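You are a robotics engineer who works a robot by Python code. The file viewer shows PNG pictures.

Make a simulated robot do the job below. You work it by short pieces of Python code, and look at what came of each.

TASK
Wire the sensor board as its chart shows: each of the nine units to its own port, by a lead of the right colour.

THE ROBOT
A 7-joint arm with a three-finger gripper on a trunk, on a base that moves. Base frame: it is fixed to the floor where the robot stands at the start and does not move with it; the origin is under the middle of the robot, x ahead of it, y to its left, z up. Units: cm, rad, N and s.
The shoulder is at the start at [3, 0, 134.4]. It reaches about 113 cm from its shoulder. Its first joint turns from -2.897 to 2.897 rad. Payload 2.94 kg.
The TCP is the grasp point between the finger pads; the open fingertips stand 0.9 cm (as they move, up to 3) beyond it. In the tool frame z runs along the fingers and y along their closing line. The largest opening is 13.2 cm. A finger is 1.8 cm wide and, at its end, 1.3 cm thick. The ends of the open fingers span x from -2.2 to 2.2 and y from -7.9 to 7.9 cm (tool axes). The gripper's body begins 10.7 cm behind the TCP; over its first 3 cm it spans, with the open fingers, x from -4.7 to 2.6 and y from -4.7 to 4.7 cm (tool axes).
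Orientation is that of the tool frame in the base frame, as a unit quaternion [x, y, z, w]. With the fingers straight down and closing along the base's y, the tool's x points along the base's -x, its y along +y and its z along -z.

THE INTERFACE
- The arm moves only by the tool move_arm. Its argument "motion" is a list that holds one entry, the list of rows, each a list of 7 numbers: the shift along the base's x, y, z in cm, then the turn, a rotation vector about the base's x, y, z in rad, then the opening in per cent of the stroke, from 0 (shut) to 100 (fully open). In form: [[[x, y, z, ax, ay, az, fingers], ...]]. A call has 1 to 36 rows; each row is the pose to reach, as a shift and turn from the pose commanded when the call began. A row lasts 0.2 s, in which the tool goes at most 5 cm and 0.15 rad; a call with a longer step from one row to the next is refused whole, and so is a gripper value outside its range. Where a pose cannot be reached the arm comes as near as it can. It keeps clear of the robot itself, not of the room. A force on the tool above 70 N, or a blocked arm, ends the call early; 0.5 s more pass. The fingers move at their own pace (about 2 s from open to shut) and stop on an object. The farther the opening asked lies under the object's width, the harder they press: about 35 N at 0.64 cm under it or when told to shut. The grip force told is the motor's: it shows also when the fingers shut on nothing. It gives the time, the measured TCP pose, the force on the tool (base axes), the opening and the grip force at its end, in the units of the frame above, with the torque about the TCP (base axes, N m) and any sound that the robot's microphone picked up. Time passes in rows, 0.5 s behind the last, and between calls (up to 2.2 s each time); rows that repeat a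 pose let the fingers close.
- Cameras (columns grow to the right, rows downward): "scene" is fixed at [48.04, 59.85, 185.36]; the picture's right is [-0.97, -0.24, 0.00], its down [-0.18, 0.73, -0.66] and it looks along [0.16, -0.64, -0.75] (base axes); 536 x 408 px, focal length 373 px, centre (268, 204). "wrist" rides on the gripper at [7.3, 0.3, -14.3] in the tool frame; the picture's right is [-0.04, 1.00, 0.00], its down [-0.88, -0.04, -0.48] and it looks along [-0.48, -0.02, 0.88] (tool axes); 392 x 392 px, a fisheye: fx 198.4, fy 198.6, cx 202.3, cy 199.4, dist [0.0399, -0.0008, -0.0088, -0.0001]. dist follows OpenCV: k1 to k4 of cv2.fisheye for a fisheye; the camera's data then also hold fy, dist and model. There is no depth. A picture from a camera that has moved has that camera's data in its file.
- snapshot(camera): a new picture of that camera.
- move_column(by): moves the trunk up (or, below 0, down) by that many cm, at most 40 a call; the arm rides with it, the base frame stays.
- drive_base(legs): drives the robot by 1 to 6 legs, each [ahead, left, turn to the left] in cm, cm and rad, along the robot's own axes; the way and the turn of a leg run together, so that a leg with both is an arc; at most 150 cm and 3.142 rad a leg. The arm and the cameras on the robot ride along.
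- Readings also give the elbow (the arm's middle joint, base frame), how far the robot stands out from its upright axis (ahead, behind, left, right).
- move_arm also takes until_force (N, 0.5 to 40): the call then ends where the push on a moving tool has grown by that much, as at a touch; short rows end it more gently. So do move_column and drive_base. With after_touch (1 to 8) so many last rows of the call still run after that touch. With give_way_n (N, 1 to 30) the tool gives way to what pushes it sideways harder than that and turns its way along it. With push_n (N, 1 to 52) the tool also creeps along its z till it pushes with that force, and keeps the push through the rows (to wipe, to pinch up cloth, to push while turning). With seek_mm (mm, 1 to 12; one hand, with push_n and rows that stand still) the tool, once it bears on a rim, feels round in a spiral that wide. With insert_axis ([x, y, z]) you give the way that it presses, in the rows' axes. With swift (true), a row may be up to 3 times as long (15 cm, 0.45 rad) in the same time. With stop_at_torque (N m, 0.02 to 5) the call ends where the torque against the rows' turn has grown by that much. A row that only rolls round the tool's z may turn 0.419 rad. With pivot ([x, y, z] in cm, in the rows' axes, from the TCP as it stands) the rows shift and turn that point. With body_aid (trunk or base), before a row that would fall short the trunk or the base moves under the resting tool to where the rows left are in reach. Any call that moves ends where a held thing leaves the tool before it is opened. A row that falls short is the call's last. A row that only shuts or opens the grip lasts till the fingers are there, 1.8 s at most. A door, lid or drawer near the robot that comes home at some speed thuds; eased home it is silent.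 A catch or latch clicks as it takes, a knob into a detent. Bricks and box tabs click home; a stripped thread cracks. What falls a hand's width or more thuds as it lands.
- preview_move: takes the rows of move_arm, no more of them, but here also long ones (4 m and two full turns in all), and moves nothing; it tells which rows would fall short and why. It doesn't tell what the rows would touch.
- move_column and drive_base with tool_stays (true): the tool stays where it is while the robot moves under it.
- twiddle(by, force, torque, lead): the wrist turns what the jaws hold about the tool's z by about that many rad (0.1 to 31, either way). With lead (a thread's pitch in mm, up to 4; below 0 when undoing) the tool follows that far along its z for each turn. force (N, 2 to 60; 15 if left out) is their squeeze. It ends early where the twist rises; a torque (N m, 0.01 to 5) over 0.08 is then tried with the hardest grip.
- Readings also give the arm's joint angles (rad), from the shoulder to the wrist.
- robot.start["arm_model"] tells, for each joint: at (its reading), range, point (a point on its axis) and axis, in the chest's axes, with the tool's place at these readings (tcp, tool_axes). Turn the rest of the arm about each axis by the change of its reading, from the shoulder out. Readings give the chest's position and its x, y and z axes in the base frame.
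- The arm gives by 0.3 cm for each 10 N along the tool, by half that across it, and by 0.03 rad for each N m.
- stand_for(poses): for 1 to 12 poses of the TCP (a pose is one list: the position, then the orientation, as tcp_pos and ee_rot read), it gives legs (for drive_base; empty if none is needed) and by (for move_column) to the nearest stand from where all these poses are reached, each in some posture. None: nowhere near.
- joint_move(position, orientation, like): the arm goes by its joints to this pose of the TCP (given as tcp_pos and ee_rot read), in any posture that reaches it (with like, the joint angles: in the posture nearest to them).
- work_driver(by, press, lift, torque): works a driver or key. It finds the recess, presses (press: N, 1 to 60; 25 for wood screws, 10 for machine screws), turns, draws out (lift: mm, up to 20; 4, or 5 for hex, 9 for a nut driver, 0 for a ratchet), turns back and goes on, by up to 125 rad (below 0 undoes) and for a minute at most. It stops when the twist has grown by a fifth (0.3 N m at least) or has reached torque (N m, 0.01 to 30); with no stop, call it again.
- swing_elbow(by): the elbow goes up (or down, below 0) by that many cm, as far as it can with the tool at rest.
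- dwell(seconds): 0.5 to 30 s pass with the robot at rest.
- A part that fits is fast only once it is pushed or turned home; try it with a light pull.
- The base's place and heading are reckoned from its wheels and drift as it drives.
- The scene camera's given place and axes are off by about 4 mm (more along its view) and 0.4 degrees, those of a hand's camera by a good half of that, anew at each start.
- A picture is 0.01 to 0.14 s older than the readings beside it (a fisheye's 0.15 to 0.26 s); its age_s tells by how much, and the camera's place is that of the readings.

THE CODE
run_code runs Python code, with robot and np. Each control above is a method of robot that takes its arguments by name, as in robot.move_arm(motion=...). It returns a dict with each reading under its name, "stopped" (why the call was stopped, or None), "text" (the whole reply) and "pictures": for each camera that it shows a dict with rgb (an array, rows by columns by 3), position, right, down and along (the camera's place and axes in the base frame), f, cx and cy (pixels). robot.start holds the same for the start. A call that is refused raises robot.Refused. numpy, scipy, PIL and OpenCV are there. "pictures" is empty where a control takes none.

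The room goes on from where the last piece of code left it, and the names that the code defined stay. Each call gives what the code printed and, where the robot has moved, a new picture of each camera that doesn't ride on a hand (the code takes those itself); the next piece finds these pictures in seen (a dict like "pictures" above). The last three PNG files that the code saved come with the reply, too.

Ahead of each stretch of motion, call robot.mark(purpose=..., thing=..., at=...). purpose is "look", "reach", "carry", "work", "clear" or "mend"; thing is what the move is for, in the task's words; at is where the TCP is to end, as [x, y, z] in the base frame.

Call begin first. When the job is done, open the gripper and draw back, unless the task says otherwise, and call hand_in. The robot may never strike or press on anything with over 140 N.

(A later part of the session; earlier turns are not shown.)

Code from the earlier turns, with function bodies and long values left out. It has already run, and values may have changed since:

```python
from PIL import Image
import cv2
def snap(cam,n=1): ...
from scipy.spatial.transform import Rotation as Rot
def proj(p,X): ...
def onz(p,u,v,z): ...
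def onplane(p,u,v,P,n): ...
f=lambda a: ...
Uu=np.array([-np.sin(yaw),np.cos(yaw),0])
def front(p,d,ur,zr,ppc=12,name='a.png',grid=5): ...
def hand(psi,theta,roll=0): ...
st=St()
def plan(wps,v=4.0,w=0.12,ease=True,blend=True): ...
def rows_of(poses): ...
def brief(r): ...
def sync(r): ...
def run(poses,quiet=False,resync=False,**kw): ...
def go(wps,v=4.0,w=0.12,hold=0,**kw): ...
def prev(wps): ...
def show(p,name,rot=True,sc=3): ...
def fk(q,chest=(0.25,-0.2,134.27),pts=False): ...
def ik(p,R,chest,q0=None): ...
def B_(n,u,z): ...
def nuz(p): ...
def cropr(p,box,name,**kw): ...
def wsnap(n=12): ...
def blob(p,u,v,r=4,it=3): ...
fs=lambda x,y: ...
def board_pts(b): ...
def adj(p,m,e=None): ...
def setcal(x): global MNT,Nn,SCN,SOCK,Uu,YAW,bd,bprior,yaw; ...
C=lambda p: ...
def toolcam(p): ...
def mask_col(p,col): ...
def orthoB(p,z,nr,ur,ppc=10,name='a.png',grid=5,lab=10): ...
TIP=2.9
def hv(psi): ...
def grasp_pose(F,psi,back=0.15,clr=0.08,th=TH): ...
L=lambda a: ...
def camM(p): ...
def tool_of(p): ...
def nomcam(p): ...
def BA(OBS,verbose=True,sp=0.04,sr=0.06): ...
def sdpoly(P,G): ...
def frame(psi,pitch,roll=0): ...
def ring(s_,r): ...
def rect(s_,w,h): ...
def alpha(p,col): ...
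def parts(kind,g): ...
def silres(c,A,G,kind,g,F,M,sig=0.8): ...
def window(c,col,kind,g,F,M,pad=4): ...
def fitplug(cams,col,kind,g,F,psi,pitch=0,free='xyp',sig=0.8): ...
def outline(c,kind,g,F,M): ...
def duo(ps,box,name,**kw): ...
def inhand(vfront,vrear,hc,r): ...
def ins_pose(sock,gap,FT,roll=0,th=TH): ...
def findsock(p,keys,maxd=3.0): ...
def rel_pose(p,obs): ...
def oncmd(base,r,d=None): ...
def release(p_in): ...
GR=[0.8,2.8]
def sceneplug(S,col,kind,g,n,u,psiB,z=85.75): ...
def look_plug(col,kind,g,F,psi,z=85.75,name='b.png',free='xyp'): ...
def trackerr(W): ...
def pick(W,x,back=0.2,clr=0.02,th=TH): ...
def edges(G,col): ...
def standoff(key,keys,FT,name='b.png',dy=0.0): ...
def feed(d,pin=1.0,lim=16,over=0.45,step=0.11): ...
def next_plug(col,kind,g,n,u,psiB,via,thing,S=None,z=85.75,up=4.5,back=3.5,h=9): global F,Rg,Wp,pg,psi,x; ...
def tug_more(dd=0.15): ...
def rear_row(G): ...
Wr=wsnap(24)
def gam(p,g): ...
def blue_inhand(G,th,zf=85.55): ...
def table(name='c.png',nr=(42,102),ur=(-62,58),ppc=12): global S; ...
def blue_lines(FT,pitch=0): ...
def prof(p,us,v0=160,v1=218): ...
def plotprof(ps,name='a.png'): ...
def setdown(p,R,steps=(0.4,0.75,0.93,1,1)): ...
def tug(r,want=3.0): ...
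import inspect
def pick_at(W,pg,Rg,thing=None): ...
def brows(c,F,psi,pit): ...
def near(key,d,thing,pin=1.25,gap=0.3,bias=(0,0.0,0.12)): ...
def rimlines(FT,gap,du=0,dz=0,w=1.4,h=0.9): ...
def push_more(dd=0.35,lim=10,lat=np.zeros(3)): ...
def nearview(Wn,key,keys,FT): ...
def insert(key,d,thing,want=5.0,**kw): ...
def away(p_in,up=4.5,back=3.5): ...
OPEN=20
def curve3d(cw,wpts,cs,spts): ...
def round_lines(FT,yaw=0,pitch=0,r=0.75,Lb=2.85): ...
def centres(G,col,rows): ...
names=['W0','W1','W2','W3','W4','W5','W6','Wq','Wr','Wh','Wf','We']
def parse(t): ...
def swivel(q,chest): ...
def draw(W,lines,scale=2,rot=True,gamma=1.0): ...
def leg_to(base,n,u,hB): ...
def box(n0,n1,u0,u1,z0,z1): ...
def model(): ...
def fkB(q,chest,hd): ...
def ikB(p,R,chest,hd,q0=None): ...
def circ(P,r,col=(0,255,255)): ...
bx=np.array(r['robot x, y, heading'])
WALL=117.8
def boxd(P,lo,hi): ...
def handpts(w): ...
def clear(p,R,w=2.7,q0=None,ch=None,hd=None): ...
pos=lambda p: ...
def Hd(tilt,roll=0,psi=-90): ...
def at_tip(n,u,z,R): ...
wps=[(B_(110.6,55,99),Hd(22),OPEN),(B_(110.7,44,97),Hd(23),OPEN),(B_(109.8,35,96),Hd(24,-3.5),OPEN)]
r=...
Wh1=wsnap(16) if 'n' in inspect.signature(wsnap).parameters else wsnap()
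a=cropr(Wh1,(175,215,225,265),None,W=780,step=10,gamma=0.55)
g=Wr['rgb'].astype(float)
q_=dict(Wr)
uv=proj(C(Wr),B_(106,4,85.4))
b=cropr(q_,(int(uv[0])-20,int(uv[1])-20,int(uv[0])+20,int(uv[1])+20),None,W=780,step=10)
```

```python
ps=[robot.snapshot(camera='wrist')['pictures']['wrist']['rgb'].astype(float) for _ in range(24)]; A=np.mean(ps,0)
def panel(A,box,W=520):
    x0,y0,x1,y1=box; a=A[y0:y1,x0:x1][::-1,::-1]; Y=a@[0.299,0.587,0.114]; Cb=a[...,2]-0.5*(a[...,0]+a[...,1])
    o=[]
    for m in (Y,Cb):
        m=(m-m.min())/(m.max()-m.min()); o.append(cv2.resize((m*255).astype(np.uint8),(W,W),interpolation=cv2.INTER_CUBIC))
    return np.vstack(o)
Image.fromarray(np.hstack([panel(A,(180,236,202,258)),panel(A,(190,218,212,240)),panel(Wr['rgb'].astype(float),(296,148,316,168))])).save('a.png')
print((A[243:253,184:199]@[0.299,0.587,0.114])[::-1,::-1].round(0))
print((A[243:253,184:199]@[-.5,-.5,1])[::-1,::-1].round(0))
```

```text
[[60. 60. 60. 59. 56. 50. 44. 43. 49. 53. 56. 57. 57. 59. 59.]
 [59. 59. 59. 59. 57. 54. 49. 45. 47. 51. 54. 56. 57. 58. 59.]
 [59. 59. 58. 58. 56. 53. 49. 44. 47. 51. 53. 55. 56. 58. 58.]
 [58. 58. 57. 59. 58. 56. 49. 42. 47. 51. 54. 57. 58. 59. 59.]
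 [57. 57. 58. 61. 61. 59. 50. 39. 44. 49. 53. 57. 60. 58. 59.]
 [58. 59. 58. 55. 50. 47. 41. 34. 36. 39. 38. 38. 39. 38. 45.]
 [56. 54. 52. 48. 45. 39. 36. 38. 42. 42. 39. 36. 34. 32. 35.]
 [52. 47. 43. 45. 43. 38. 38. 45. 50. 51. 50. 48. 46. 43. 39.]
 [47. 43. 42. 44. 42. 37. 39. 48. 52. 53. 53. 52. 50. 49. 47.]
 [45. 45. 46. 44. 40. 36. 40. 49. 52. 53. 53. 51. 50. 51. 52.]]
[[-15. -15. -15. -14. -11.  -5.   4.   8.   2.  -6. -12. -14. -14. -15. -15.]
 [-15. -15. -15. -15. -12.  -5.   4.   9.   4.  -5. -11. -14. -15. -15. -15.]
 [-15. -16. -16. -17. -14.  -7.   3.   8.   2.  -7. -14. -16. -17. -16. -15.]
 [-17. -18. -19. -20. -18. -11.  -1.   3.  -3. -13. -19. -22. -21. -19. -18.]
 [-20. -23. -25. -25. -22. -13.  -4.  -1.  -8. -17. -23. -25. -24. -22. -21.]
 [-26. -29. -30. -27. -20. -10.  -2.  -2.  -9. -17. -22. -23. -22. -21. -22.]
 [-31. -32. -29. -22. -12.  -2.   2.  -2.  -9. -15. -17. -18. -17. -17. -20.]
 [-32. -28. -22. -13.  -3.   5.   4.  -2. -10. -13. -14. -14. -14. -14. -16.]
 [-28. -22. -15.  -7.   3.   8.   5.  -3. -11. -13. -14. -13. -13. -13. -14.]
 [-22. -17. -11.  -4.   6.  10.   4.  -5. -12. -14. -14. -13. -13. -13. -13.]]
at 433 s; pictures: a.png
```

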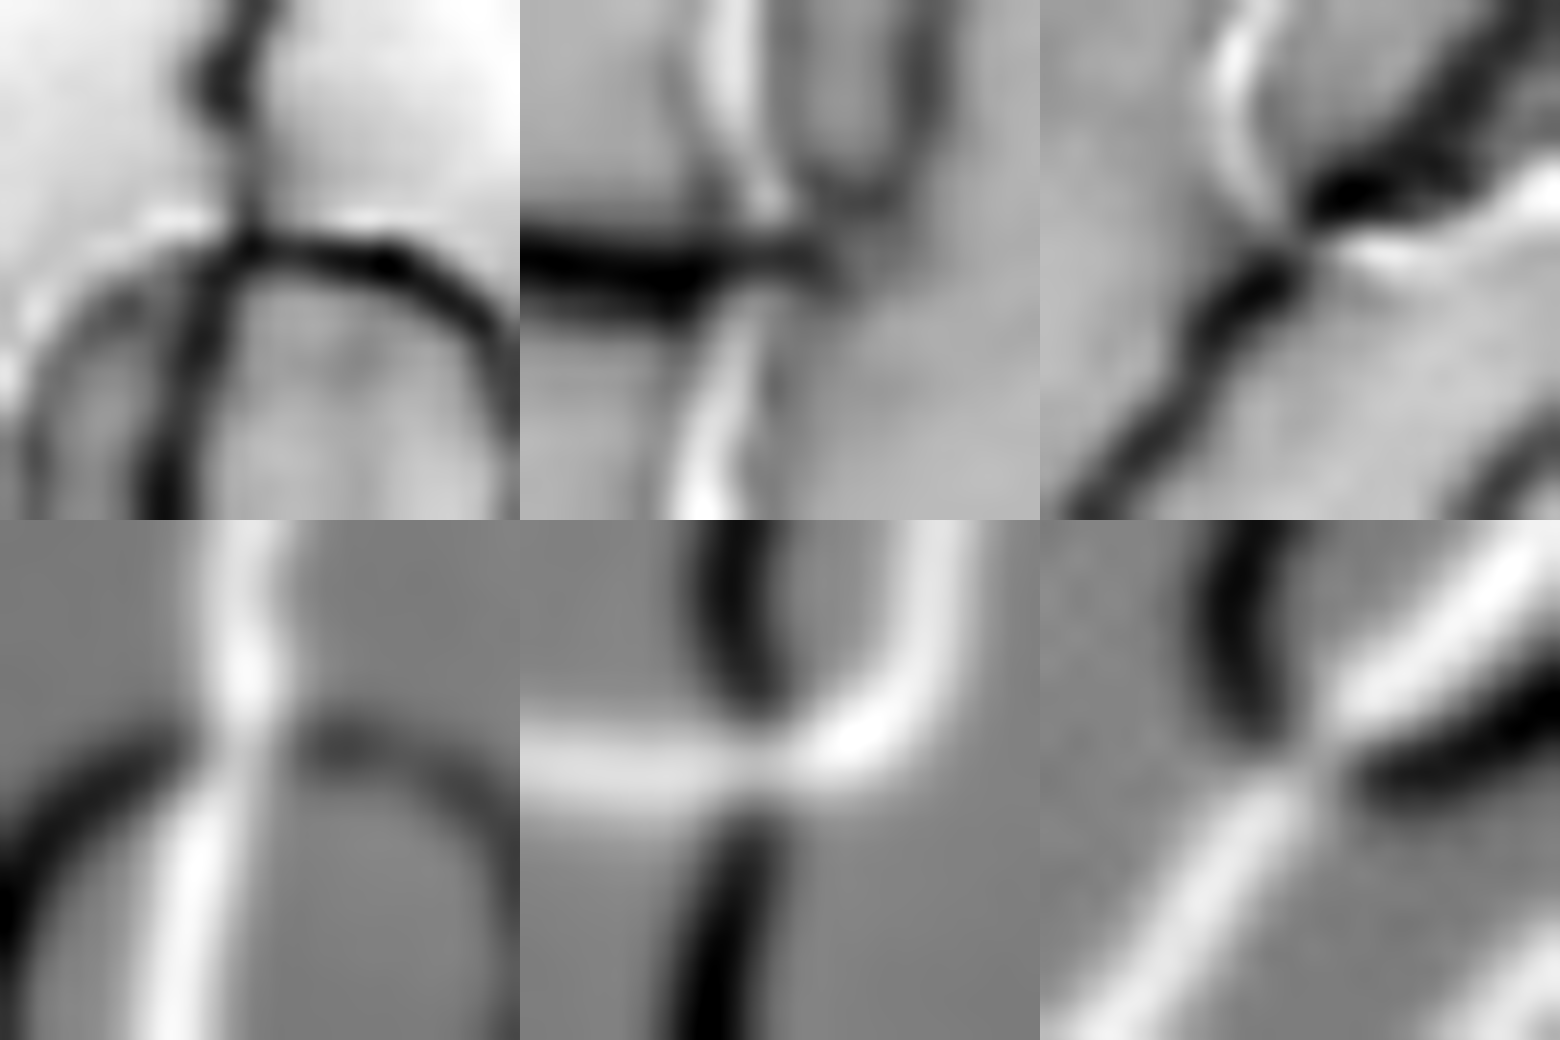

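```python
Wh1=wsnap(); c=C(Wh1)
xs=[]
for n0 in (110.7,106.3):
    xx,e=fitplug([c],'y','round',GR,B_(n0,31.8,85.75),YAW+80,free='xyp'); xs.append(xx); print(nuz(xx[:3]),xx[3]-YAW,e)
print('pins',nuz(onz(c,391.5-527/3,391.5-740/3,85.75)),nuz(onz(c,391.5-631/3,391.5-747/3,85.75)))
print('post',nuz(onz(c,391.5-778/3,391.5-1030/3,85.6)),nuz(onz(c,391.5-795/3,391.5-1133/3,85.6)),'plate',nuz(onz(c,391.5-533/3,391.5-1025/3,85.6)),'edge',nuz(onz(c,391.5-408/3,391.5-1130/3,85)),nuz(onz(c,391.5-437/3,391.5-780/3,85)))
ln=sum([outline(c,'round',x_[5:],x_[:3],frame(x_[3],0)) for x_ in xs],[])
cropr(Wh1,(170,130,230,185),'a.png',W=900,step=10,gamma=0.6,lines=ln)
def cl(p,R,**k): return {a:(float(v) if np.ndim(v)==0 else v.tolist()) for a,v in clear(p,R,**k).items()}
x=xs[0]
for roll in (0,1,2):
    Rg=Hd(20,roll,-95); Fp=x[:3]-0.1*hv(x[3]); Fp[2]=85.03
    pg=Fp-Rg.apply([2.2,0,TIP]); print(roll,nuz(pg),cl(pg,Rg))
```

```text
Traceback (most recent call last):
  File "code32", line 71, in fitplug
    ws=[window(c,col,kind,x0[5:],x0[:3],frame(x0[3],x0[4]),6 if it==0 else 3.5) for c in cams]
        ~~~~~~^^^^^^^^^^^^^^^^^^^^^^^^^^^^^^^^^^^^^^^^^^^^^^^^^^^^^^^^^^^^^^^^^
  File "code32", line 64, in window
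    P=proj(c,F+parts(kind,g)[0]@M.T); lo=np.floor(P.min(0)-pad-1).astype(int); hi=np.ceil(P.max(0)+pad+1).astype(int)
               ~~~~~^^^^^^^^
  File "code32", line 57, in parts
    if kind=='round': r,Lb=g[:2]; return [np.vstack([ring(0,r),ring(-Lb,r)]),np.vstack([ring(-Lb,0.42),ring(-Lb-1.1,0.3)])]
                                                     ~~~~^^^^^
  File "code32", line 49, in ring
    def ring(s_,r): return np.stack([np.full(20,s_),r*np.cos(ang),r*np.sin(ang)],1)
                           ~~~~~~~~^^^^^^^^^^^^^^^^^^^^^^^^^^^^^^^^^^^^^^^^^^^^^^^^
ValueError: all input arrays must have the same shape
at 433 s; pictures: none, as the robot has not moved
```

```python
ang=np.linspace(0,2*np.pi,20,endpoint=False)
import types
used={}
for k,f in list(globals().items()):
    if isinstance(f,types.FunctionType):
        def names(co):
            s=set(co.co_names)
            for cc in co.co_consts:
                if isinstance(cc,types.CodeType): s|=names(cc)
            return s
        for nme in names(f.__code__):
            if nme in globals() and not isinstance(globals()[nme],(types.FunctionType,types.ModuleType,type)): used.setdefault(nme,[]).append(k)
print({k:v[:3] for k,v in used.items()})
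c=C(Wh1); xs=[]
for n0 in (110.7,106.3):
    xx,e=fitplug([c],'y','round',GR,B_(n0,31.8,85.75),YAW+80,free='xyp'); xs.append(xx); print(nuz(xx[:3]),xx[3]-YAW,e)
print('pins',nuz(onz(c,391.5-527/3,391.5-740/3,85.75)),nuz(onz(c,391.5-631/3,391.5-747/3,85.75)))
print('post',nuz(onz(c,391.5-778/3,391.5-1030/3,85.6)),nuz(onz(c,391.5-795/3,391.5-1133/3,85.6)),'plate',nuz(onz(c,391.5-533/3,391.5-1025/3,85.6)),'edge',nuz(onz(c,391.5-408/3,391.5-1130/3,85)),nuz(onz(c,391.5-437/3,391.5-780/3,85)))
ln=sum([outline(c,'round',x_[5:],x_[:3],frame(x_[3],0)) for x_ in xs],[])
cropr(Wh1,(170,130,230,185),'a.png',W=900,step=10,gamma=0.6,lines=ln)
def cl(p,R,**k): return {a:(float(v) if np.ndim(v)==0 else v.tolist()) for a,v in clear(p,R,**k).items()}
x=xs[0]
for roll in (0,1,2):
    Rg=Hd(20,roll,-95); Fp=x[:3]-0.1*hv(x[3]); Fp[2]=85.03
    pg=Fp-Rg.apply([2.2,0,TIP]); print(roll,nuz(pg),cl(pg,Rg))
```

```text
{'robot': ['snap', 'run', 'prev'], 'outer': ['tri'], 'Nn': ['front', 'B_', 'nuz'], 'Zz': ['front', 'B_', 'board_pts'], 'Uu': ['front', 'B_', 'nuz'], 'R0': ['hand'], 'g': ['plan', 'run'], 'R': ['plan', 'rows_of', 'sync'], 'st': ['plan', 'rows_of', 'sync'], 'p': ['plan', 'rows_of', 'sync'], 'PT': ['fk'], 'T': ['fk', 'adj', 'BA'], 'QA': ['fk'], 'am': ['fk'], 'AX': ['fk'], 'QR': ['ik'], 'x': ['ik', 'BA', 'fitplug'], 'UN': ['board_pts', 'findsock'], 'bprior': ['BA', 'setcal'], 'FO': ['BA'], 'S0': ['BA'], 'NC': ['BA'], 'SOBS': ['BA'], 'SOCK': ['setcal', 'findsock', 'rel_pose'], 'SCN': ['setcal', 'sceneplug', 'table'], 'YAW': ['setcal', 'ins_pose', 'sceneplug'], 'MNT': ['setcal', 'C', 'rel_pose'], 'yaw': ['setcal'], 'bd': ['setcal'], 'ZT': ['grasp_pose'], 'TIP': ['grasp_pose', 'inhand', 'look_plug'], 'TCt': ['tool_of', 'nomcam'], 'TCR': ['tool_of', 'nomcam'], 'ang': ['ring'], 'ndtr': ['silres'],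 'AXT': ['inhand', 'blue_inhand', 'blue_lines'], 'UPT': ['inhand', 'blue_inhand', 'blue_lines'], 'TC': ['inhand', 'blue_inhand', 'blue_lines'], 'OPEN': ['release', 'away', 'look_plug'], 'BIAS': ['feed'], 'Rk': ['feed', 'push_more'], 'base': ['feed', 'push_more'], 'TH': ['next_plug'], 'Wp': ['next_plug'], 'Rg': ['next_plug'], 'psi': ['next_plug'], 'F': ['next_plug'], 'pg': ['next_plug'], 'S': ['table'], 'im': ['circ'], 'cs': ['circ'], 'bx': ['clear'], 'WALL': ['clear']}
[110.65  31.3   85.75] 82.3508121434281 0.21001052481532195
[106.29  31.72  85.75] 82.2147763038305 0.18317954900508096
pins [110.78  31.93  85.75] [106.38  32.42  85.75]
post [102.79  44.61  85.6 ] [102.87  48.24  85.6 ] plate [110.69  43.58  85.6 ] edge [114.62  47.21  85.  ] [114.57  33.5   85.  ]
0 [110.54  30.13  88.51] {'ik': 0.0, 'armpost': 0.5, 'armwall': 2.3, 'handpost': 6.2, 'handwall': 1.5, 'low': 85.0, 'wrist': [111.3, 39.3, 113.7], 'q': [-0.3, 1.2, 0.42, 0.71, -0.28, 0.51, 0.64]}
1 [110.48  30.13  88.51] {'ik': 0.0, 'armpost': 0.1, 'armwall': 2.8, 'handpost': 5.9, 'handwall': 1.9, 'low': 84.9, 'wrist': [110.8, 39.3, 113.7], 'q': [-0.3, 1.19, 0.43, 0.72, -0.25, 0.49, 0.61]}
2 [110.42  30.14  88.51] {'ik': 0.0, 'armpost': -0.2, 'armwall': 3.2, 'handpost': 5.6, 'handwall': 2.2, 'low': 84.9, 'wrist': [110.4, 39.4, 113.7], 'q': [-0.29, 1.18, 0.43, 0.73, -0.22, 0.48, 0.59]}
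at 433 s; pictures: a.png
```

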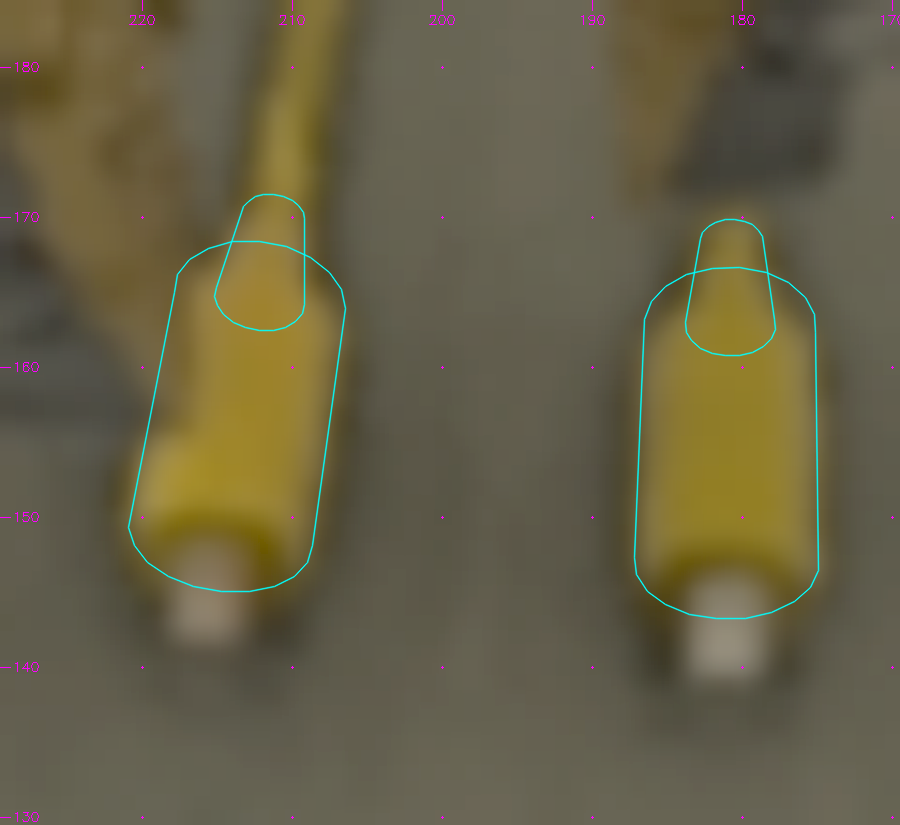

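```python
src=inspect.getsource(clear).replace('np.array([103.1,49,144.5])','np.array([102.9,48.5,144.5])').replace('np.array([99.5,49,144.5])','np.array([99.3,48.5,144.5])'); exec(src)
Rg=Hd(21,-0.5,-95); Fp=x[:3]+0.3*hv(x[3]); Fp[2]=85.04
pg=Fp-Rg.apply([2.2,0,TIP]); print(nuz(pg),cl(pg,Rg)); print(cl(pg+[0,0,2],Rg))
robot.mark(purpose='reach',thing='yellow lead behind the board',at=L(pg))
G=pick_at(Wh1,pg,Rg)
Image.fromarray(np.hstack([draw(G,[],scale=2,gamma=0.65),cropr(G,(165,130,245,210),None,W=784,step=10,gamma=0.6)])).save('b.png')
```

```text
[110.63  30.58  88.54] {'ik': 0.0, 'armpost': 1.4, 'armwall': 1.9, 'handpost': 6.0, 'handwall': 1.3, 'low': 85.0, 'wrist': [111.7, 40.1, 113.6], 'q': [-0.31, 1.17, 0.44, 0.73, -0.33, 0.48, 0.69]}
{'ik': 0.0, 'armpost': 1.4, 'armwall': 1.9, 'handpost': 6.0, 'handwall': 1.3, 'low': 87.0, 'wrist': [111.7, 40.1, 115.6], 'q': [-0.31, 1.13, 0.46, 0.76, -0.33, 0.49, 0.68]}
every row is in reach
t 436.3 tcp [114.53, 8.61, 88.44] F [1.2, -0.7, 2.4] T [0.02, -0.1, -0.03] w 1.49 gf 34.6 stop None
   q [-0.319, 1.148, 0.456, 0.749, -0.347, 0.471, 0.71] elbow [112.28, 50.49, 140.27] chest [107.39, 94.66, 135.88] mean force: [0.83, 0.24, 2.02] | joints allow a turn about the tool's z of: [2.269, -3.665]
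   err [-0.18  0.09 -0.03] [-0.06 -0.07  0.18]
tcp z 88.44629037433532 wanted [114.46   8.48  88.54]
at 436 s; pictures: scene, b.png
```

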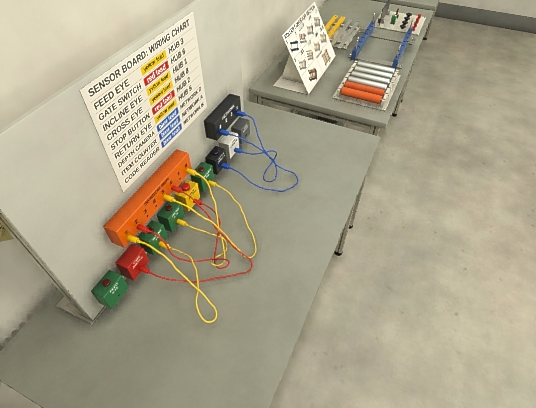

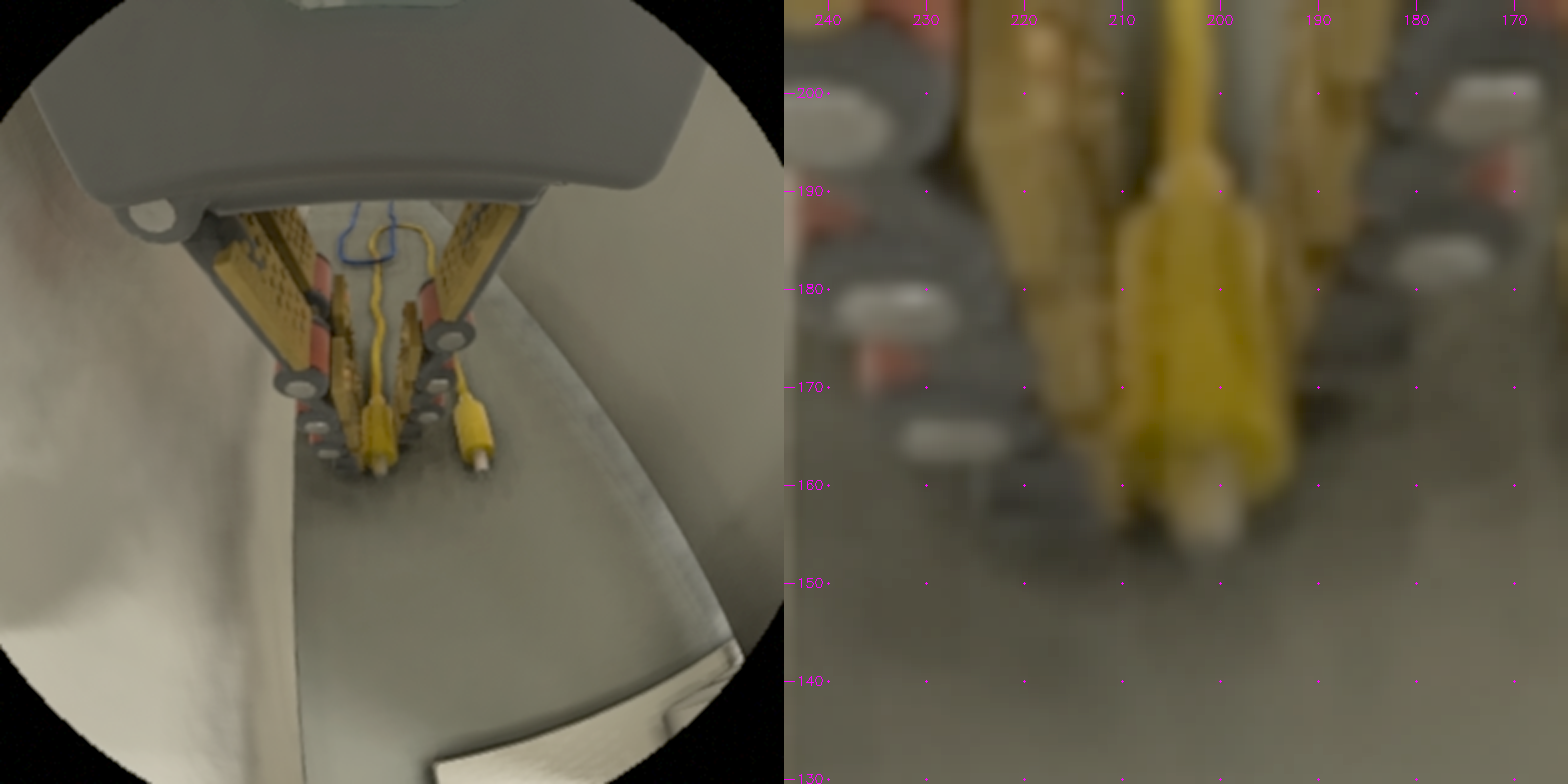

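```python
wps=[(st.p+[0,0,3]+1.5*Uu,Hd(22,-0.5,-94),0),(B_(110.7,44,96),Hd(23,0,-91),0),(B_(110.3,55,106),Hd(24),0),(B_(109.5,58,130),Hd(27),0),(B_(109.2,59,153),Hd(30),0)]
q0=None
for p_,R_,_ in plan(wps,3.2,0.1)[::2]:
    o=clear(p_,R_,1.5,q0=q0); q0=o['q']; print(nuz(p_).round(1),o['armpost'],o['armwall'],o['handpost'],o['handwall'],o['ik'])
r=prev(wps)
if 'every row' in r['text']:
    robot.mark(purpose='carry',thing='yellow lead from behind the board',at=L(B_(68,58,88.5)))
    r=go(wps,v=3.2,w=0.1)
    Wl=wsnap(6); c=C(Wl)
    q_=dict(c); q_['rgb']=(255*(Wl['rgb']/255.)**0.6).astype(np.uint8)
    orthoB(q_,85.3,(97,120),(-30,75),ppc=14,name='a.png')
    Image.fromarray(draw(Wl,[],scale=3,gamma=0.7)).save('b.png')
```

```text
[110.9  31.4  89.9] 1.8 1.7 5.4 1.1 0.0
[110.8  36.6  93.2] 3.2 2.1 3.3 1.5 0.0
[110.7  42.5  95.4] 4.1 2.6 2.9 1.8 0.0
[110.6  47.5  99.2] 6.2 2.9 2.8 2.1 0.0
[110.4  52.1 103.4] 9.8 3.1 4.5 2.4 0.0
[110.2  55.3 108.6] 12.6 3.4 6.3 2.6 0.0
[110.   56.1 114.9] 13.4 3.6 6.6 2.8 0.0
[109.8  56.9 121.1] 14.3 3.8 7.0 3.0 0.0
[109.6  57.7 127.4] 15.2 4.0 7.4 3.2 0.0
[109.5  58.2 133.6] 16.9 4.1 7.7 3.3 0.0
[109.4  58.4 139.9] 20.0 4.2 7.9 3.4 0.0
[109.3  58.7 146.2] 24.1 4.3 8.0 3.5 0.0
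[109.2  59.  151.9] 28.4 4.4 10.2 3.6 0.0
every row is in reach
t 442.0 tcp [118.47, 36.56, 153.01] F [0.6, -0.8, -0.2] T [0.08, 0.02, -0.02] w 1.49 gf 34.6 stop None
   q [-0.499, -0.239, 0.44, 1.524, -0.3, 0.97, 0.63] elbow [107.54, 89.55, 178.79] chest [107.22, 95.08, 135.82] joints allow a turn about the tool's z of: [2.269, -3.665]
   err [-0.12 -0.07  0.01] [ 0.09 -0.2   0.17]
at 443 s; pictures: scene, a.png, b.png
```

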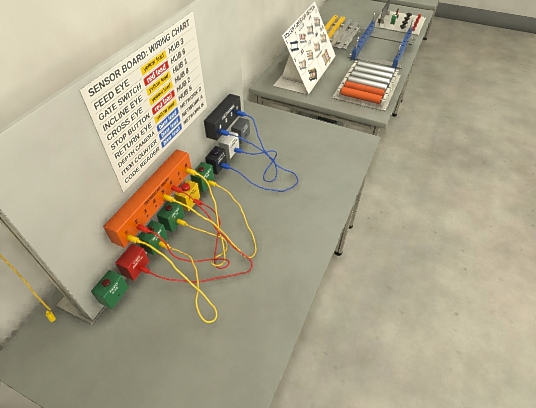

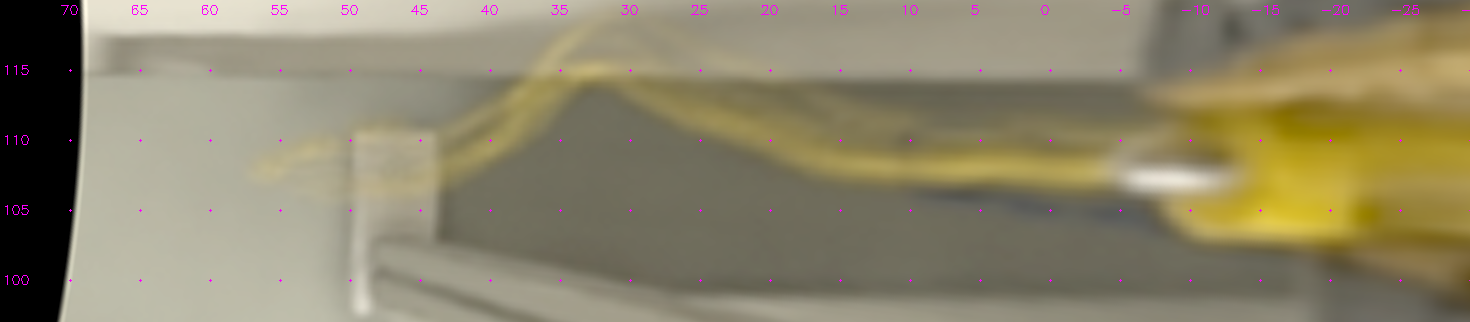

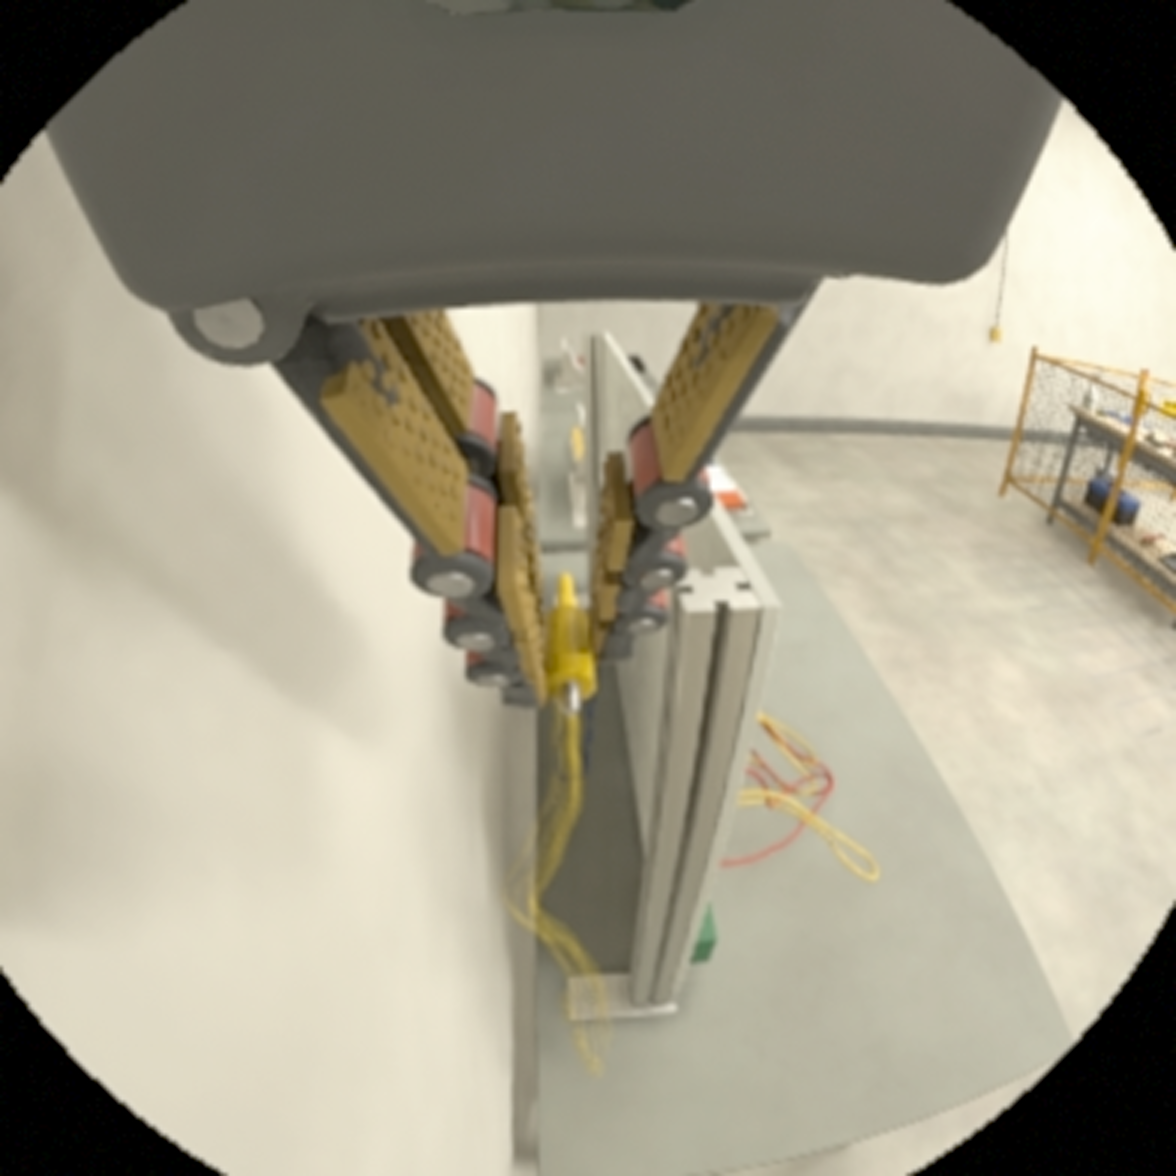

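```python
wps=[(B_(101,64,153),Hd(30),0),(B_(74,57,153),Hd(32,0,-98),0),(B_(57,38,152),Hd(40,0,-105),0),(B_(55,25,149),Hd(45,0,-105),0)]
wps2=[(B_(55,34,138),Hd(38,0,-100),0),(B_(56,48,118),Hd(28,0,-100),0),(B_(58,58,100),Hd(22,0,-100),0),(B_(59,61,93),Hd(20,0,-100),0)]
r=prev(wps); r2=prev(wps+wps2)
if 'every row' in r['text'] and 'every row' in r2['text']:
    ps=plan(wps,4.0,0.1); p0,R0_=st.p,st.R; st.p,st.R=ps[-1][0],ps[-1][1]; ps2=plan(wps2,3.4,0.1); st.p,st.R=p0,R0_
    print(len(ps),len(ps2))
    r=run(ps); r=run(ps2)
    Wl=wsnap(6); table(nr=(42,102),ur=(-40,72))
    Image.fromarray(np.hstack([draw(Wl,[],scale=2,gamma=0.8),cropr(Wl,(165,130,245,210),None,W=784,step=10,gamma=0.8)])).save('b.png')
```

```text
every row is in reach
every row is in reach
21 22
t 450.6 tcp [58.63, 13.68, 149.08] F [-0.8, -0.1, -0.7] T [-0.01, -0.03, 0.0] w 1.49 gf 35.3 stop None
   q [0.396, 0.557, 0.271, 0.81, 0.129, 0.723, -0.176] elbow [89.76, 66.54, 167.01] chest [106.78, 94.79, 135.87] joints allow a turn about the tool's z of: [3.142, -2.793]
   err [-0.18 -0.15  0.08] [-0.05 -0.3   0.07]
t 455.6 tcp [69.66, 48.1, 93.0] F [0.4, 0.2, -0.5] T [0.08, 0.02, 0.01] w 1.49 gf 34.6 stop None
   q [0.579, 0.222, 1.33, 1.148, 0.853, 0.173, -1.213] elbow [88.04, 72.88, 154.2] chest [106.73, 95.01, 135.8] joints allow a turn about the tool's z of: [5.76, -2.094]
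   err [-0.08 -0.26 -0.  ] [0.05 0.01 0.2 ]
at 456 s; pictures: scene, c.png, b.png
```

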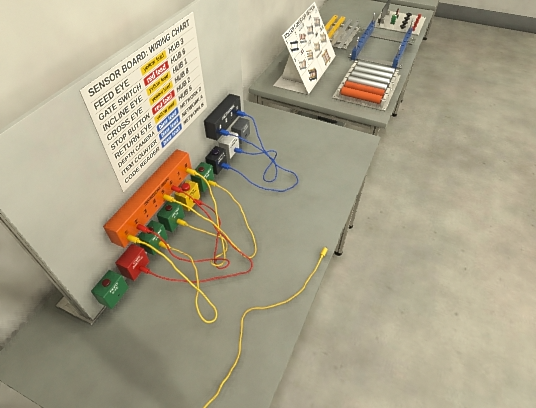

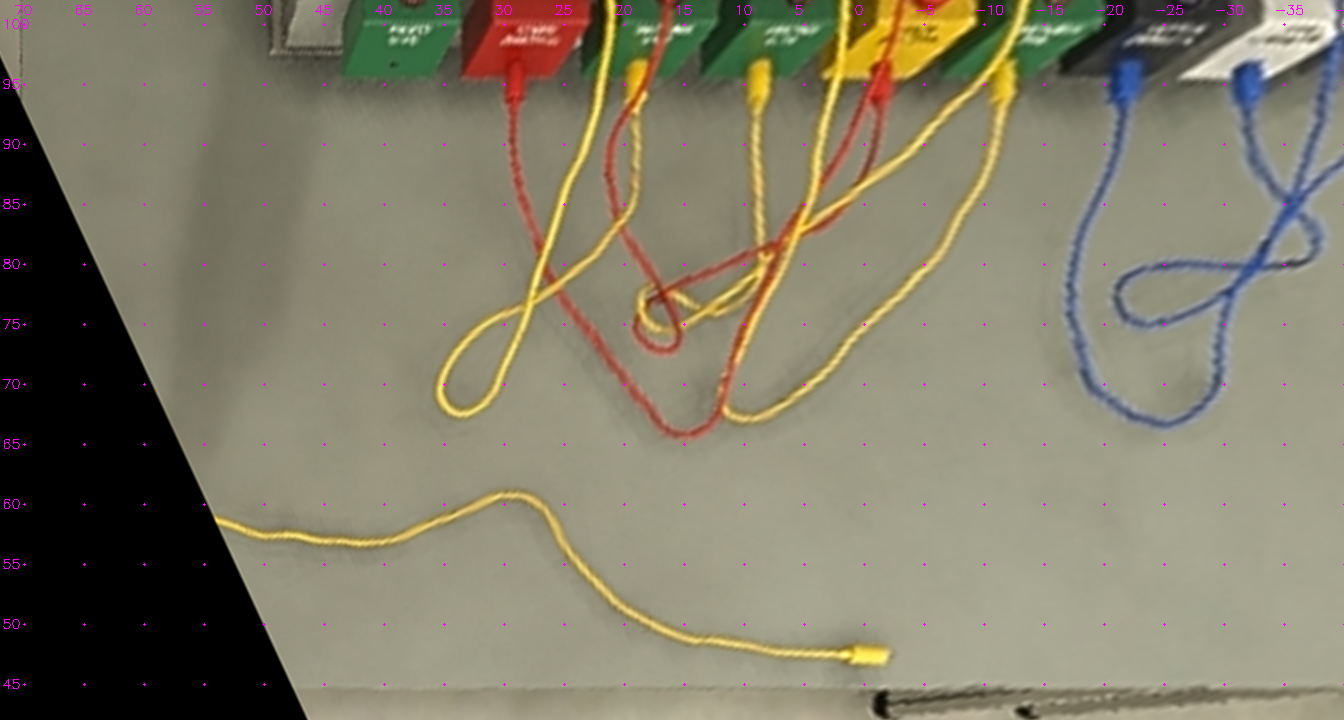

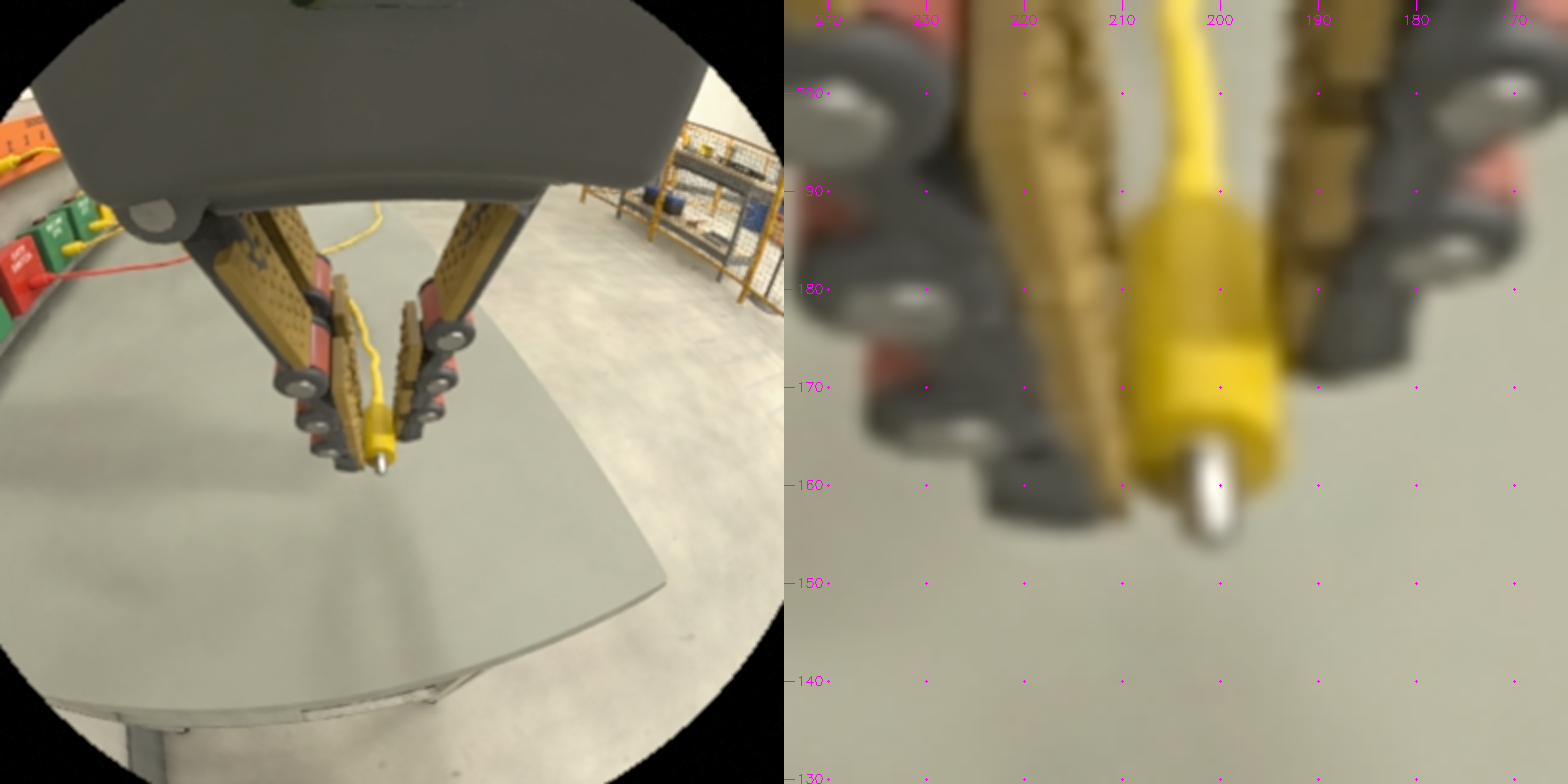

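```python
def Hf(t,yw=0,roll=0):
    """camera on top: fingers point to -u, tilted t from the vertical; yw>0 puts the wrist nearer the wall than the tip"""
    return hand(YAW+90-yw,-t,roll)
def rake_pose(u,t,zc,ntip=110.7,nw=112.0):
    s=29.7*np.sin(np.deg2rad(t)); dn=nw-ntip
    R=Rot.from_rotvec(-np.arcsin(dn/29.7*np.cos(np.deg2rad(t)))*Uu*-1)*hand(YAW+90-np.rad2deg(np.arcsin(dn/29.7*np.sin(np.deg2rad(t)))),-t,0)
    return B_(ntip,u,zc)-R.apply([-2.2,0,TIP]),R
for nb,ub,hB,dz in [(86.4,114.4,-89,-26),(87.5,117.5,-20,-26),(87.5,117.5,-20,-38),(87.5,119.5,-20,-38)]:
    ch=B_(nb,ub,135.85+dz); hd=np.deg2rad(YAW+hB); q0=np.array([-np.deg2rad(-60-hB),0.5,1.0,1.2,-1.0,0.5,-1.5]); print(nb,ub,hB,dz)
    for u,t,zc in [(60,62,90),(45,66,89),(25,68,88.5),(7.8,68,87),(7.8,68,85.05),(14,58,85.05),(22,42,85.05),(32,22,85.05),(41.3,3,85.05)]:
        p_,R_=rake_pose(u,t,zc); o=clear(p_,R_,2.7,q0=q0,ch=ch,hd=hd); q0=o['q']
        print('  ',u,t,[float(o[k]) for k in ('ik','armpost','armwall','handpost','handwall','low')],o['wrist'],o['q'])
```

```text
86.4 114.4 -89 -26
   60 62 [0.0, 27.6, 1.6, 10.8, 1.2, 89.9] [112.   85.2 105.9] [-0.74 -0.46  1.46  1.58 -1.96  0.76 -0.62]
   45 66 [0.0, 14.4, 1.6, 4.6, 1.2, 88.9] [112.   71.2 103.1] [-0.54 -0.12  1.44  1.19 -2.18  0.69 -0.58]
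   25 68 [0.0, 4.7, 1.6, 3.7, 1.2, 88.4] [112.   51.7 101.6] [-0.38  0.44  1.1   0.78 -2.2   0.52 -0.71]
   7.8 68 [0.0, 0.1, 1.6, 7.0, 1.2, 86.9] [112.   34.5 100.1] [-0.3   1.15  0.36  0.55 -1.82  0.35 -1.18]
   7.8 68 [0.0, 0.1, 1.6, 7.0, 1.2, 84.9] [112.   34.5  98.2] [-0.3   1.19  0.37  0.52 -1.84  0.35 -1.16]
   14 58 [0.0, 1.0, 1.6, 7.0, 1.2, 84.9] [112.   38.  102.6] [-0.31  1.01  0.33  0.84 -1.62  0.32 -1.34]
   22 42 [0.0, 1.6, 1.6, 7.0, 1.2, 84.9] [112.   40.2 108.6] [-0.32  0.95  0.14  1.1  -0.83  0.36 -2.08]
   32 22 [0.0, 1.9, 1.6, 4.7, 1.2, 84.9] [112.   41.1 113.4] [-0.33  0.89  0.1   1.17 -0.28  0.65 -2.6 ]
   41.3 3 [0.0, 1.8, 1.6, 3.7, 1.2, 84.9] [112.   40.6 114.8] [-0.32  0.9   0.07  1.16 -0.07  0.98 -2.76]
87.5 117.5 -20 -26
   60 62 [0.0, 27.6, 1.6, 10.8, 1.2, 89.9] [112.   85.2 105.9] [ 0.62 -0.48  1.55  1.46 -2.08  0.66 -0.64]
   45 66 [0.0, 14.4, 1.6, 4.6, 1.2, 88.9] [112.   71.2 103.1] [ 0.77 -0.08  1.48  1.05 -2.26  0.6  -0.6 ]
   25 68 [0.0, 4.7, 1.6, 3.7, 1.2, 88.4] [112.   51.7 101.6] [ 0.9   0.55  1.04  0.66 -2.21  0.43 -0.75]
   7.8 68 [0.0, 1.0, 1.6, 7.0, 1.2, 86.9] [112.   34.5 100.1] [ 0.96  1.48 -0.    0.44 -1.38  0.29 -1.67]
   7.8 68 [0.0, 1.0, 1.6, 7.0, 1.2, 84.9] [112.   34.5  98.2] [ 0.96  1.53 -0.02  0.41 -1.38  0.29 -1.67]
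   14 58 [0.0, 1.8, 1.6, 7.0, 1.2, 84.9] [112.   38.  102.6] [ 0.95  1.23  0.08  0.77 -1.32  0.28 -1.68]
   22 42 [0.0, 2.3, 1.6, 7.0, 1.2, 84.9] [112.   40.2 108.6] [ 0.94  1.11  0.01  0.98 -0.62  0.4  -2.35]
   32 22 [0.0, 2.5, 1.6, 4.7, 1.2, 84.9] [112.   41.1 113.4] [ 0.94  1.04 -0.02  1.04 -0.22  0.73 -2.71]
   41.3 3 [0.0, 2.4, 1.6, 3.7, 1.2, 84.9] [112.   40.6 114.8] [ 0.94  1.05 -0.04  1.03 -0.07  1.07 -2.83]
87.5 117.5 -20 -38
   60 62 [0.0, 27.6, 1.6, 10.8, 1.2, 89.9] [112.   85.2 105.9] [ 0.62 -0.6   1.32  1.59 -1.8   0.58 -0.98]
   45 66 [0.0, 14.4, 1.6, 4.6, 1.2, 88.9] [112.   71.2 103.1] [ 0.77 -0.25  1.34  1.17 -2.    0.5  -0.89]
   25 68 [0.0, 4.7, 1.6, 3.7, 1.2, 88.4] [112.   51.7 101.6] [ 0.9   0.4   0.95  0.78 -1.94  0.37 -1.05]
   7.8 68 [0.0, 1.0, 1.6, 7.0, 1.2, 86.9] [112.   34.5 100.1] [ 0.96  1.28  0.04  0.49 -1.07  0.33 -1.99]
   7.8 68 [0.0, 1.0, 1.6, 7.0, 1.2, 84.9] [112.   34.5  98.2] [ 0.96  1.29  0.08  0.46 -1.12  0.32 -1.94]
   14 58 [0.0, 1.8, 1.6, 7.0, 1.2, 84.9] [112.   38.  102.6] [ 0.95  1.07  0.11  0.77 -0.92  0.34 -2.1 ]
   22 42 [0.0, 2.3, 1.6, 7.0, 1.2, 84.9] [112.   40.2 108.6] [ 0.94  0.96  0.06  0.91 -0.44  0.56 -2.55]
   32 22 [0.0, 2.5, 1.6, 4.7, 1.2, 84.9] [112.   41.1 113.4] [ 0.94  0.92  0.02  0.94 -0.19  0.92 -2.77]
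   41.3 3 [0.0, 2.4, 1.6, 3.7, 1.2, 84.9] [112.   40.6 114.8] [ 0.94  0.94 -0.01  0.91 -0.06  1.27 -2.84]
87.5 119.5 -20 -38
   60 62 [0.0, 27.6, 1.6, 10.8, 1.2, 89.9] [112.   85.2 105.9] [ 0.64 -0.57  1.34  1.52 -1.8   0.56 -1.  ]
   45 66 [0.0, 14.4, 1.6, 4.6, 1.2, 88.9] [112.   71.2 103.1] [ 0.79 -0.2   1.34  1.11 -1.99  0.48 -0.92]
   25 68 [0.0, 4.7, 1.6, 3.7, 1.2, 88.4] [112.   51.7 101.6] [ 0.91  0.47  0.89  0.74 -1.89  0.35 -1.11]
   7.8 68 [0.5, 1.0, 1.8, 7.0, 1.2, 86.9] [111.8  35.  100. ] [ 0.97  1.55 -0.18  0.28 -0.74  0.42 -2.35]
   7.8 68 [0.48, 1.1, 1.8, 7.0, 1.2, 84.9] [111.8  35.   98.1] [ 0.97  1.57 -0.18  0.28 -0.77  0.4  -2.32]
   14 58 [0.0, 1.8, 1.6, 7.0, 1.2, 84.9] [112.   38.  102.6] [ 0.96  1.21 -0.05  0.71 -0.79  0.38 -2.25]
   22 42 [0.0, 2.4, 1.6, 7.0, 1.2, 84.9] [112.   40.2 108.6] [ 0.95  1.08 -0.06  0.85 -0.4   0.6  -2.6 ]
   32 22 [0.0, 2.6, 1.6, 4.7, 1.2, 84.9] [112.   41.1 113.4] [ 0.95  1.03 -0.09  0.87 -0.18  0.97 -2.79]
   41.3 3 [0.0, 2.4, 1.6, 3.7, 1.2, 84.9] [112.   40.6 114.8] [ 0.95  1.05 -0.11  0.83 -0.06  1.33 -2.85]
at 456 s; pictures: none, as the robot has not moved
```

```python
def Hroll(t,phi,psi=-90): return Hd(t,0,psi)*Rot.from_euler('z',phi,degrees=True)
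pset=B_(60,62,88.6); Rset=Hd(21,0,-100)
pp,Rp=rake_pose(58,62,126,ntip=104,nw=105)
wps=[(pset+[0,0,5],Rset,OPEN),(B_(70,60,106),Hroll(30,-45,-96),OPEN),(B_(86,59,119),Hroll(45,-115,-92),OPEN),(pp,Rp,OPEN)]
robot.mark(purpose='carry',thing='yellow lead from behind the board',at=L(pset))
r=setdown(pset,Rset)
Wy=wsnap(6)
r=prev(wps)
if 'every row' in r['text']:
    robot.mark(purpose='reach',thing='blue lead behind the board',at=L(rake_pose(8.2,70,85.1)[0]))
    r=go(wps,v=4.0,w=0.14); print(r['stands out'])
    W=wsnap(6); Image.fromarray(np.hstack([draw(Wy,[],scale=2),draw(W,model(),scale=2,rot=False,gamma=0.8)])).save('b.png')
```

```text
t 458.3 tcp [70.63, 49.06, 88.63] F [0.5, -0.2, 0.8] T [-0.03, 0.04, 0.0] w 2.65 gf 0.2 stop None
   q [0.581, 0.199, 1.567, 0.932, 0.965, 0.171, -1.325] elbow [88.84, 74.05, 149.54] chest [106.76, 95.04, 135.8] mean force: [0.14, 0.03, -0.07] | joints allow a turn about the tool's z of: [5.934, -1.92]
   err [-0.28 -0.09  0.03] [-0.07 -0.09  0.1 ]
would fall short: row 23, 24, 25 (row 23: joint 4, 7 at its end (1 is at the shoulder); short by 2.5 cm and 0.14 rad; another posture of the arm reaches the last pose; with body_aid the robot looks for a place from which the rows are in reach)
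at 458 s; pictures: scene
```

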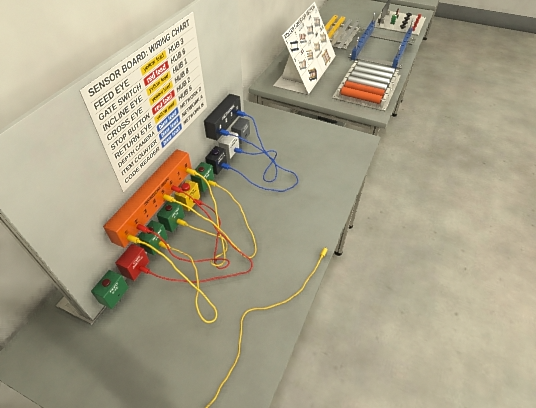

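```python
def simq(wps,v=4.0,w=0.14,every=2):
    q0=np.array(st.last['joint angles']); ch=np.array(st.last['chest position'])
    for i,(p_,R_,g_) in enumerate(plan(wps,v,w)):
        o=clear(p_,R_,max(g_*0.132,0.5),q0=q0); q0=o['q']
        if i%every==0: print(i,nuz(p_).round(0),[float(o[k]) for k in ('ik','armpost','armwall','handpost','handwall','low')],o['q'])
pp,Rp=rake_pose(58,62,126,ntip=104,nw=105)
wps=[(st.p+[0,0,5],Hd(18,0,-100),OPEN),(B_(72,60,108),Hroll(12,-40,-96),OPEN),(B_(90,60,120),Hroll(14,-95,-92),OPEN),(B_(102,60,126),Hroll(32,-145,-90),OPEN),(pp,Rp,OPEN)]
simq(wps); r=prev(wps)
```

```text
0 [60. 62. 91.] [0.0, 37.9, 39.4, 35.5, 51.4, 87.1] [ 0.58  0.22  1.44  1.06  0.9   0.16 -1.25]
2 [63. 62. 97.] [0.0, 34.9, 38.3, 31.9, 49.1, 93.6] [ 0.51  0.22  1.12  1.39  0.62  0.17 -1.11]
4 [ 67.  61. 102.] [0.0, 30.7, 35.4, 27.2, 44.2, 98.7] [ 0.42  0.17  0.97  1.55  0.34  0.22 -1.02]
6 [ 72.  60. 107.] [0.0, 26.3, 32.3, 23.2, 39.3, 103.8] [ 0.33  0.1   0.9   1.62  0.14  0.33 -1.  ]
8 [ 76.  60. 111.] [0.0, 22.3, 29.5, 20.3, 34.3, 107.3] [ 0.23  0.01  0.87  1.67  0.07  0.37 -1.11]
10 [ 81.  60. 114.] [0.0, 18.8, 27.1, 16.2, 29.8, 110.6] [ 0.13 -0.05  0.85  1.71  0.01  0.41 -1.24]
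12 [ 86.  60. 117.] [0.0, 15.8, 25.3, 11.7, 25.9, 113.9] [ 0.02 -0.1   0.81  1.74 -0.03  0.46 -1.38]
14 [ 91.  60. 120.] [0.0, 14.0, 22.5, 9.7, 21.5, 116.7] [-0.08 -0.14  0.78  1.76 -0.09  0.49 -1.5 ]
16 [ 94.  60. 122.] [0.0, 14.5, 18.4, 8.9, 16.8, 118.2] [-0.18 -0.2   0.79  1.79 -0.25  0.44 -1.52]
18 [ 98.  60. 124.] [0.0, 16.0, 14.9, 7.1, 12.8, 119.7] [-0.27 -0.26  0.81  1.81 -0.43  0.39 -1.54]
20 [101.  60. 126.] [0.0, 17.6, 12.2, 7.0, 9.8, 121.3] [-0.35 -0.32  0.85  1.81 -0.6   0.35 -1.57]
22 [103.  60. 127.] [0.0, 20.0, 9.9, 7.1, 8.2, 122.7] [-0.44 -0.52  1.1   1.72 -1.01  0.39 -1.35]
24 [103.  60. 128.] [0.0, 22.4, 8.7, 7.4, 7.8, 124.1] [-0.51 -0.73  1.36  1.64 -1.39  0.47 -1.18]
26 [104.  60. 129.] [0.0, 24.2, 8.5, 7.5, 8.0, 125.6] [-0.55 -0.9   1.54  1.6  -1.68  0.53 -1.08]
every row is in reach
at 458 s; pictures: scene
```

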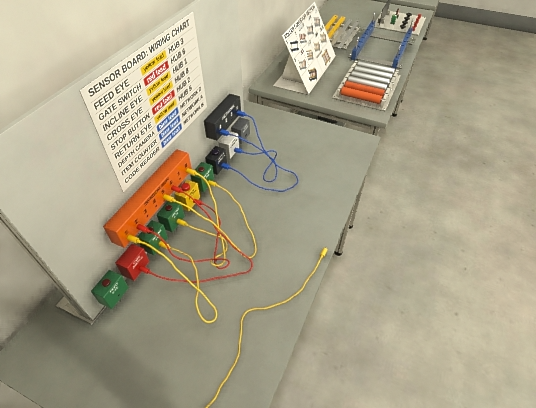

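```python
pp,Rp=rake_pose(58,50,126,ntip=104,nw=105); wps[-1]=(pp,Rp,OPEN); wps[-2]=(B_(101,60,126),Hroll(28,-145,-90),OPEN)
r=prev(wps)
if 'every row' in r['text']:
    robot.mark(purpose='reach',thing='blue lead behind the board',at=L(rake_pose(8.2,70,85.1)[0]))
    r=go(wps,v=4.0,w=0.14); print(r['stands out'],r['trunk travel left (down, up)'])
    W=wsnap(6); Image.fromarray(np.hstack([draw(Wy,[],scale=2),draw(W,model(),scale=2,rot=False,gamma=0.8)])).save('b.png')
```

```text
would fall short: row 25, 26 (row 25: joint 3, 7 at its end (1 is at the shoulder); short by 0.3 cm and 0.785 rad; another posture of the arm reaches the last pose; with body_aid the robot looks for a place from which the rows are in reach)
at 458 s; pictures: scene
```

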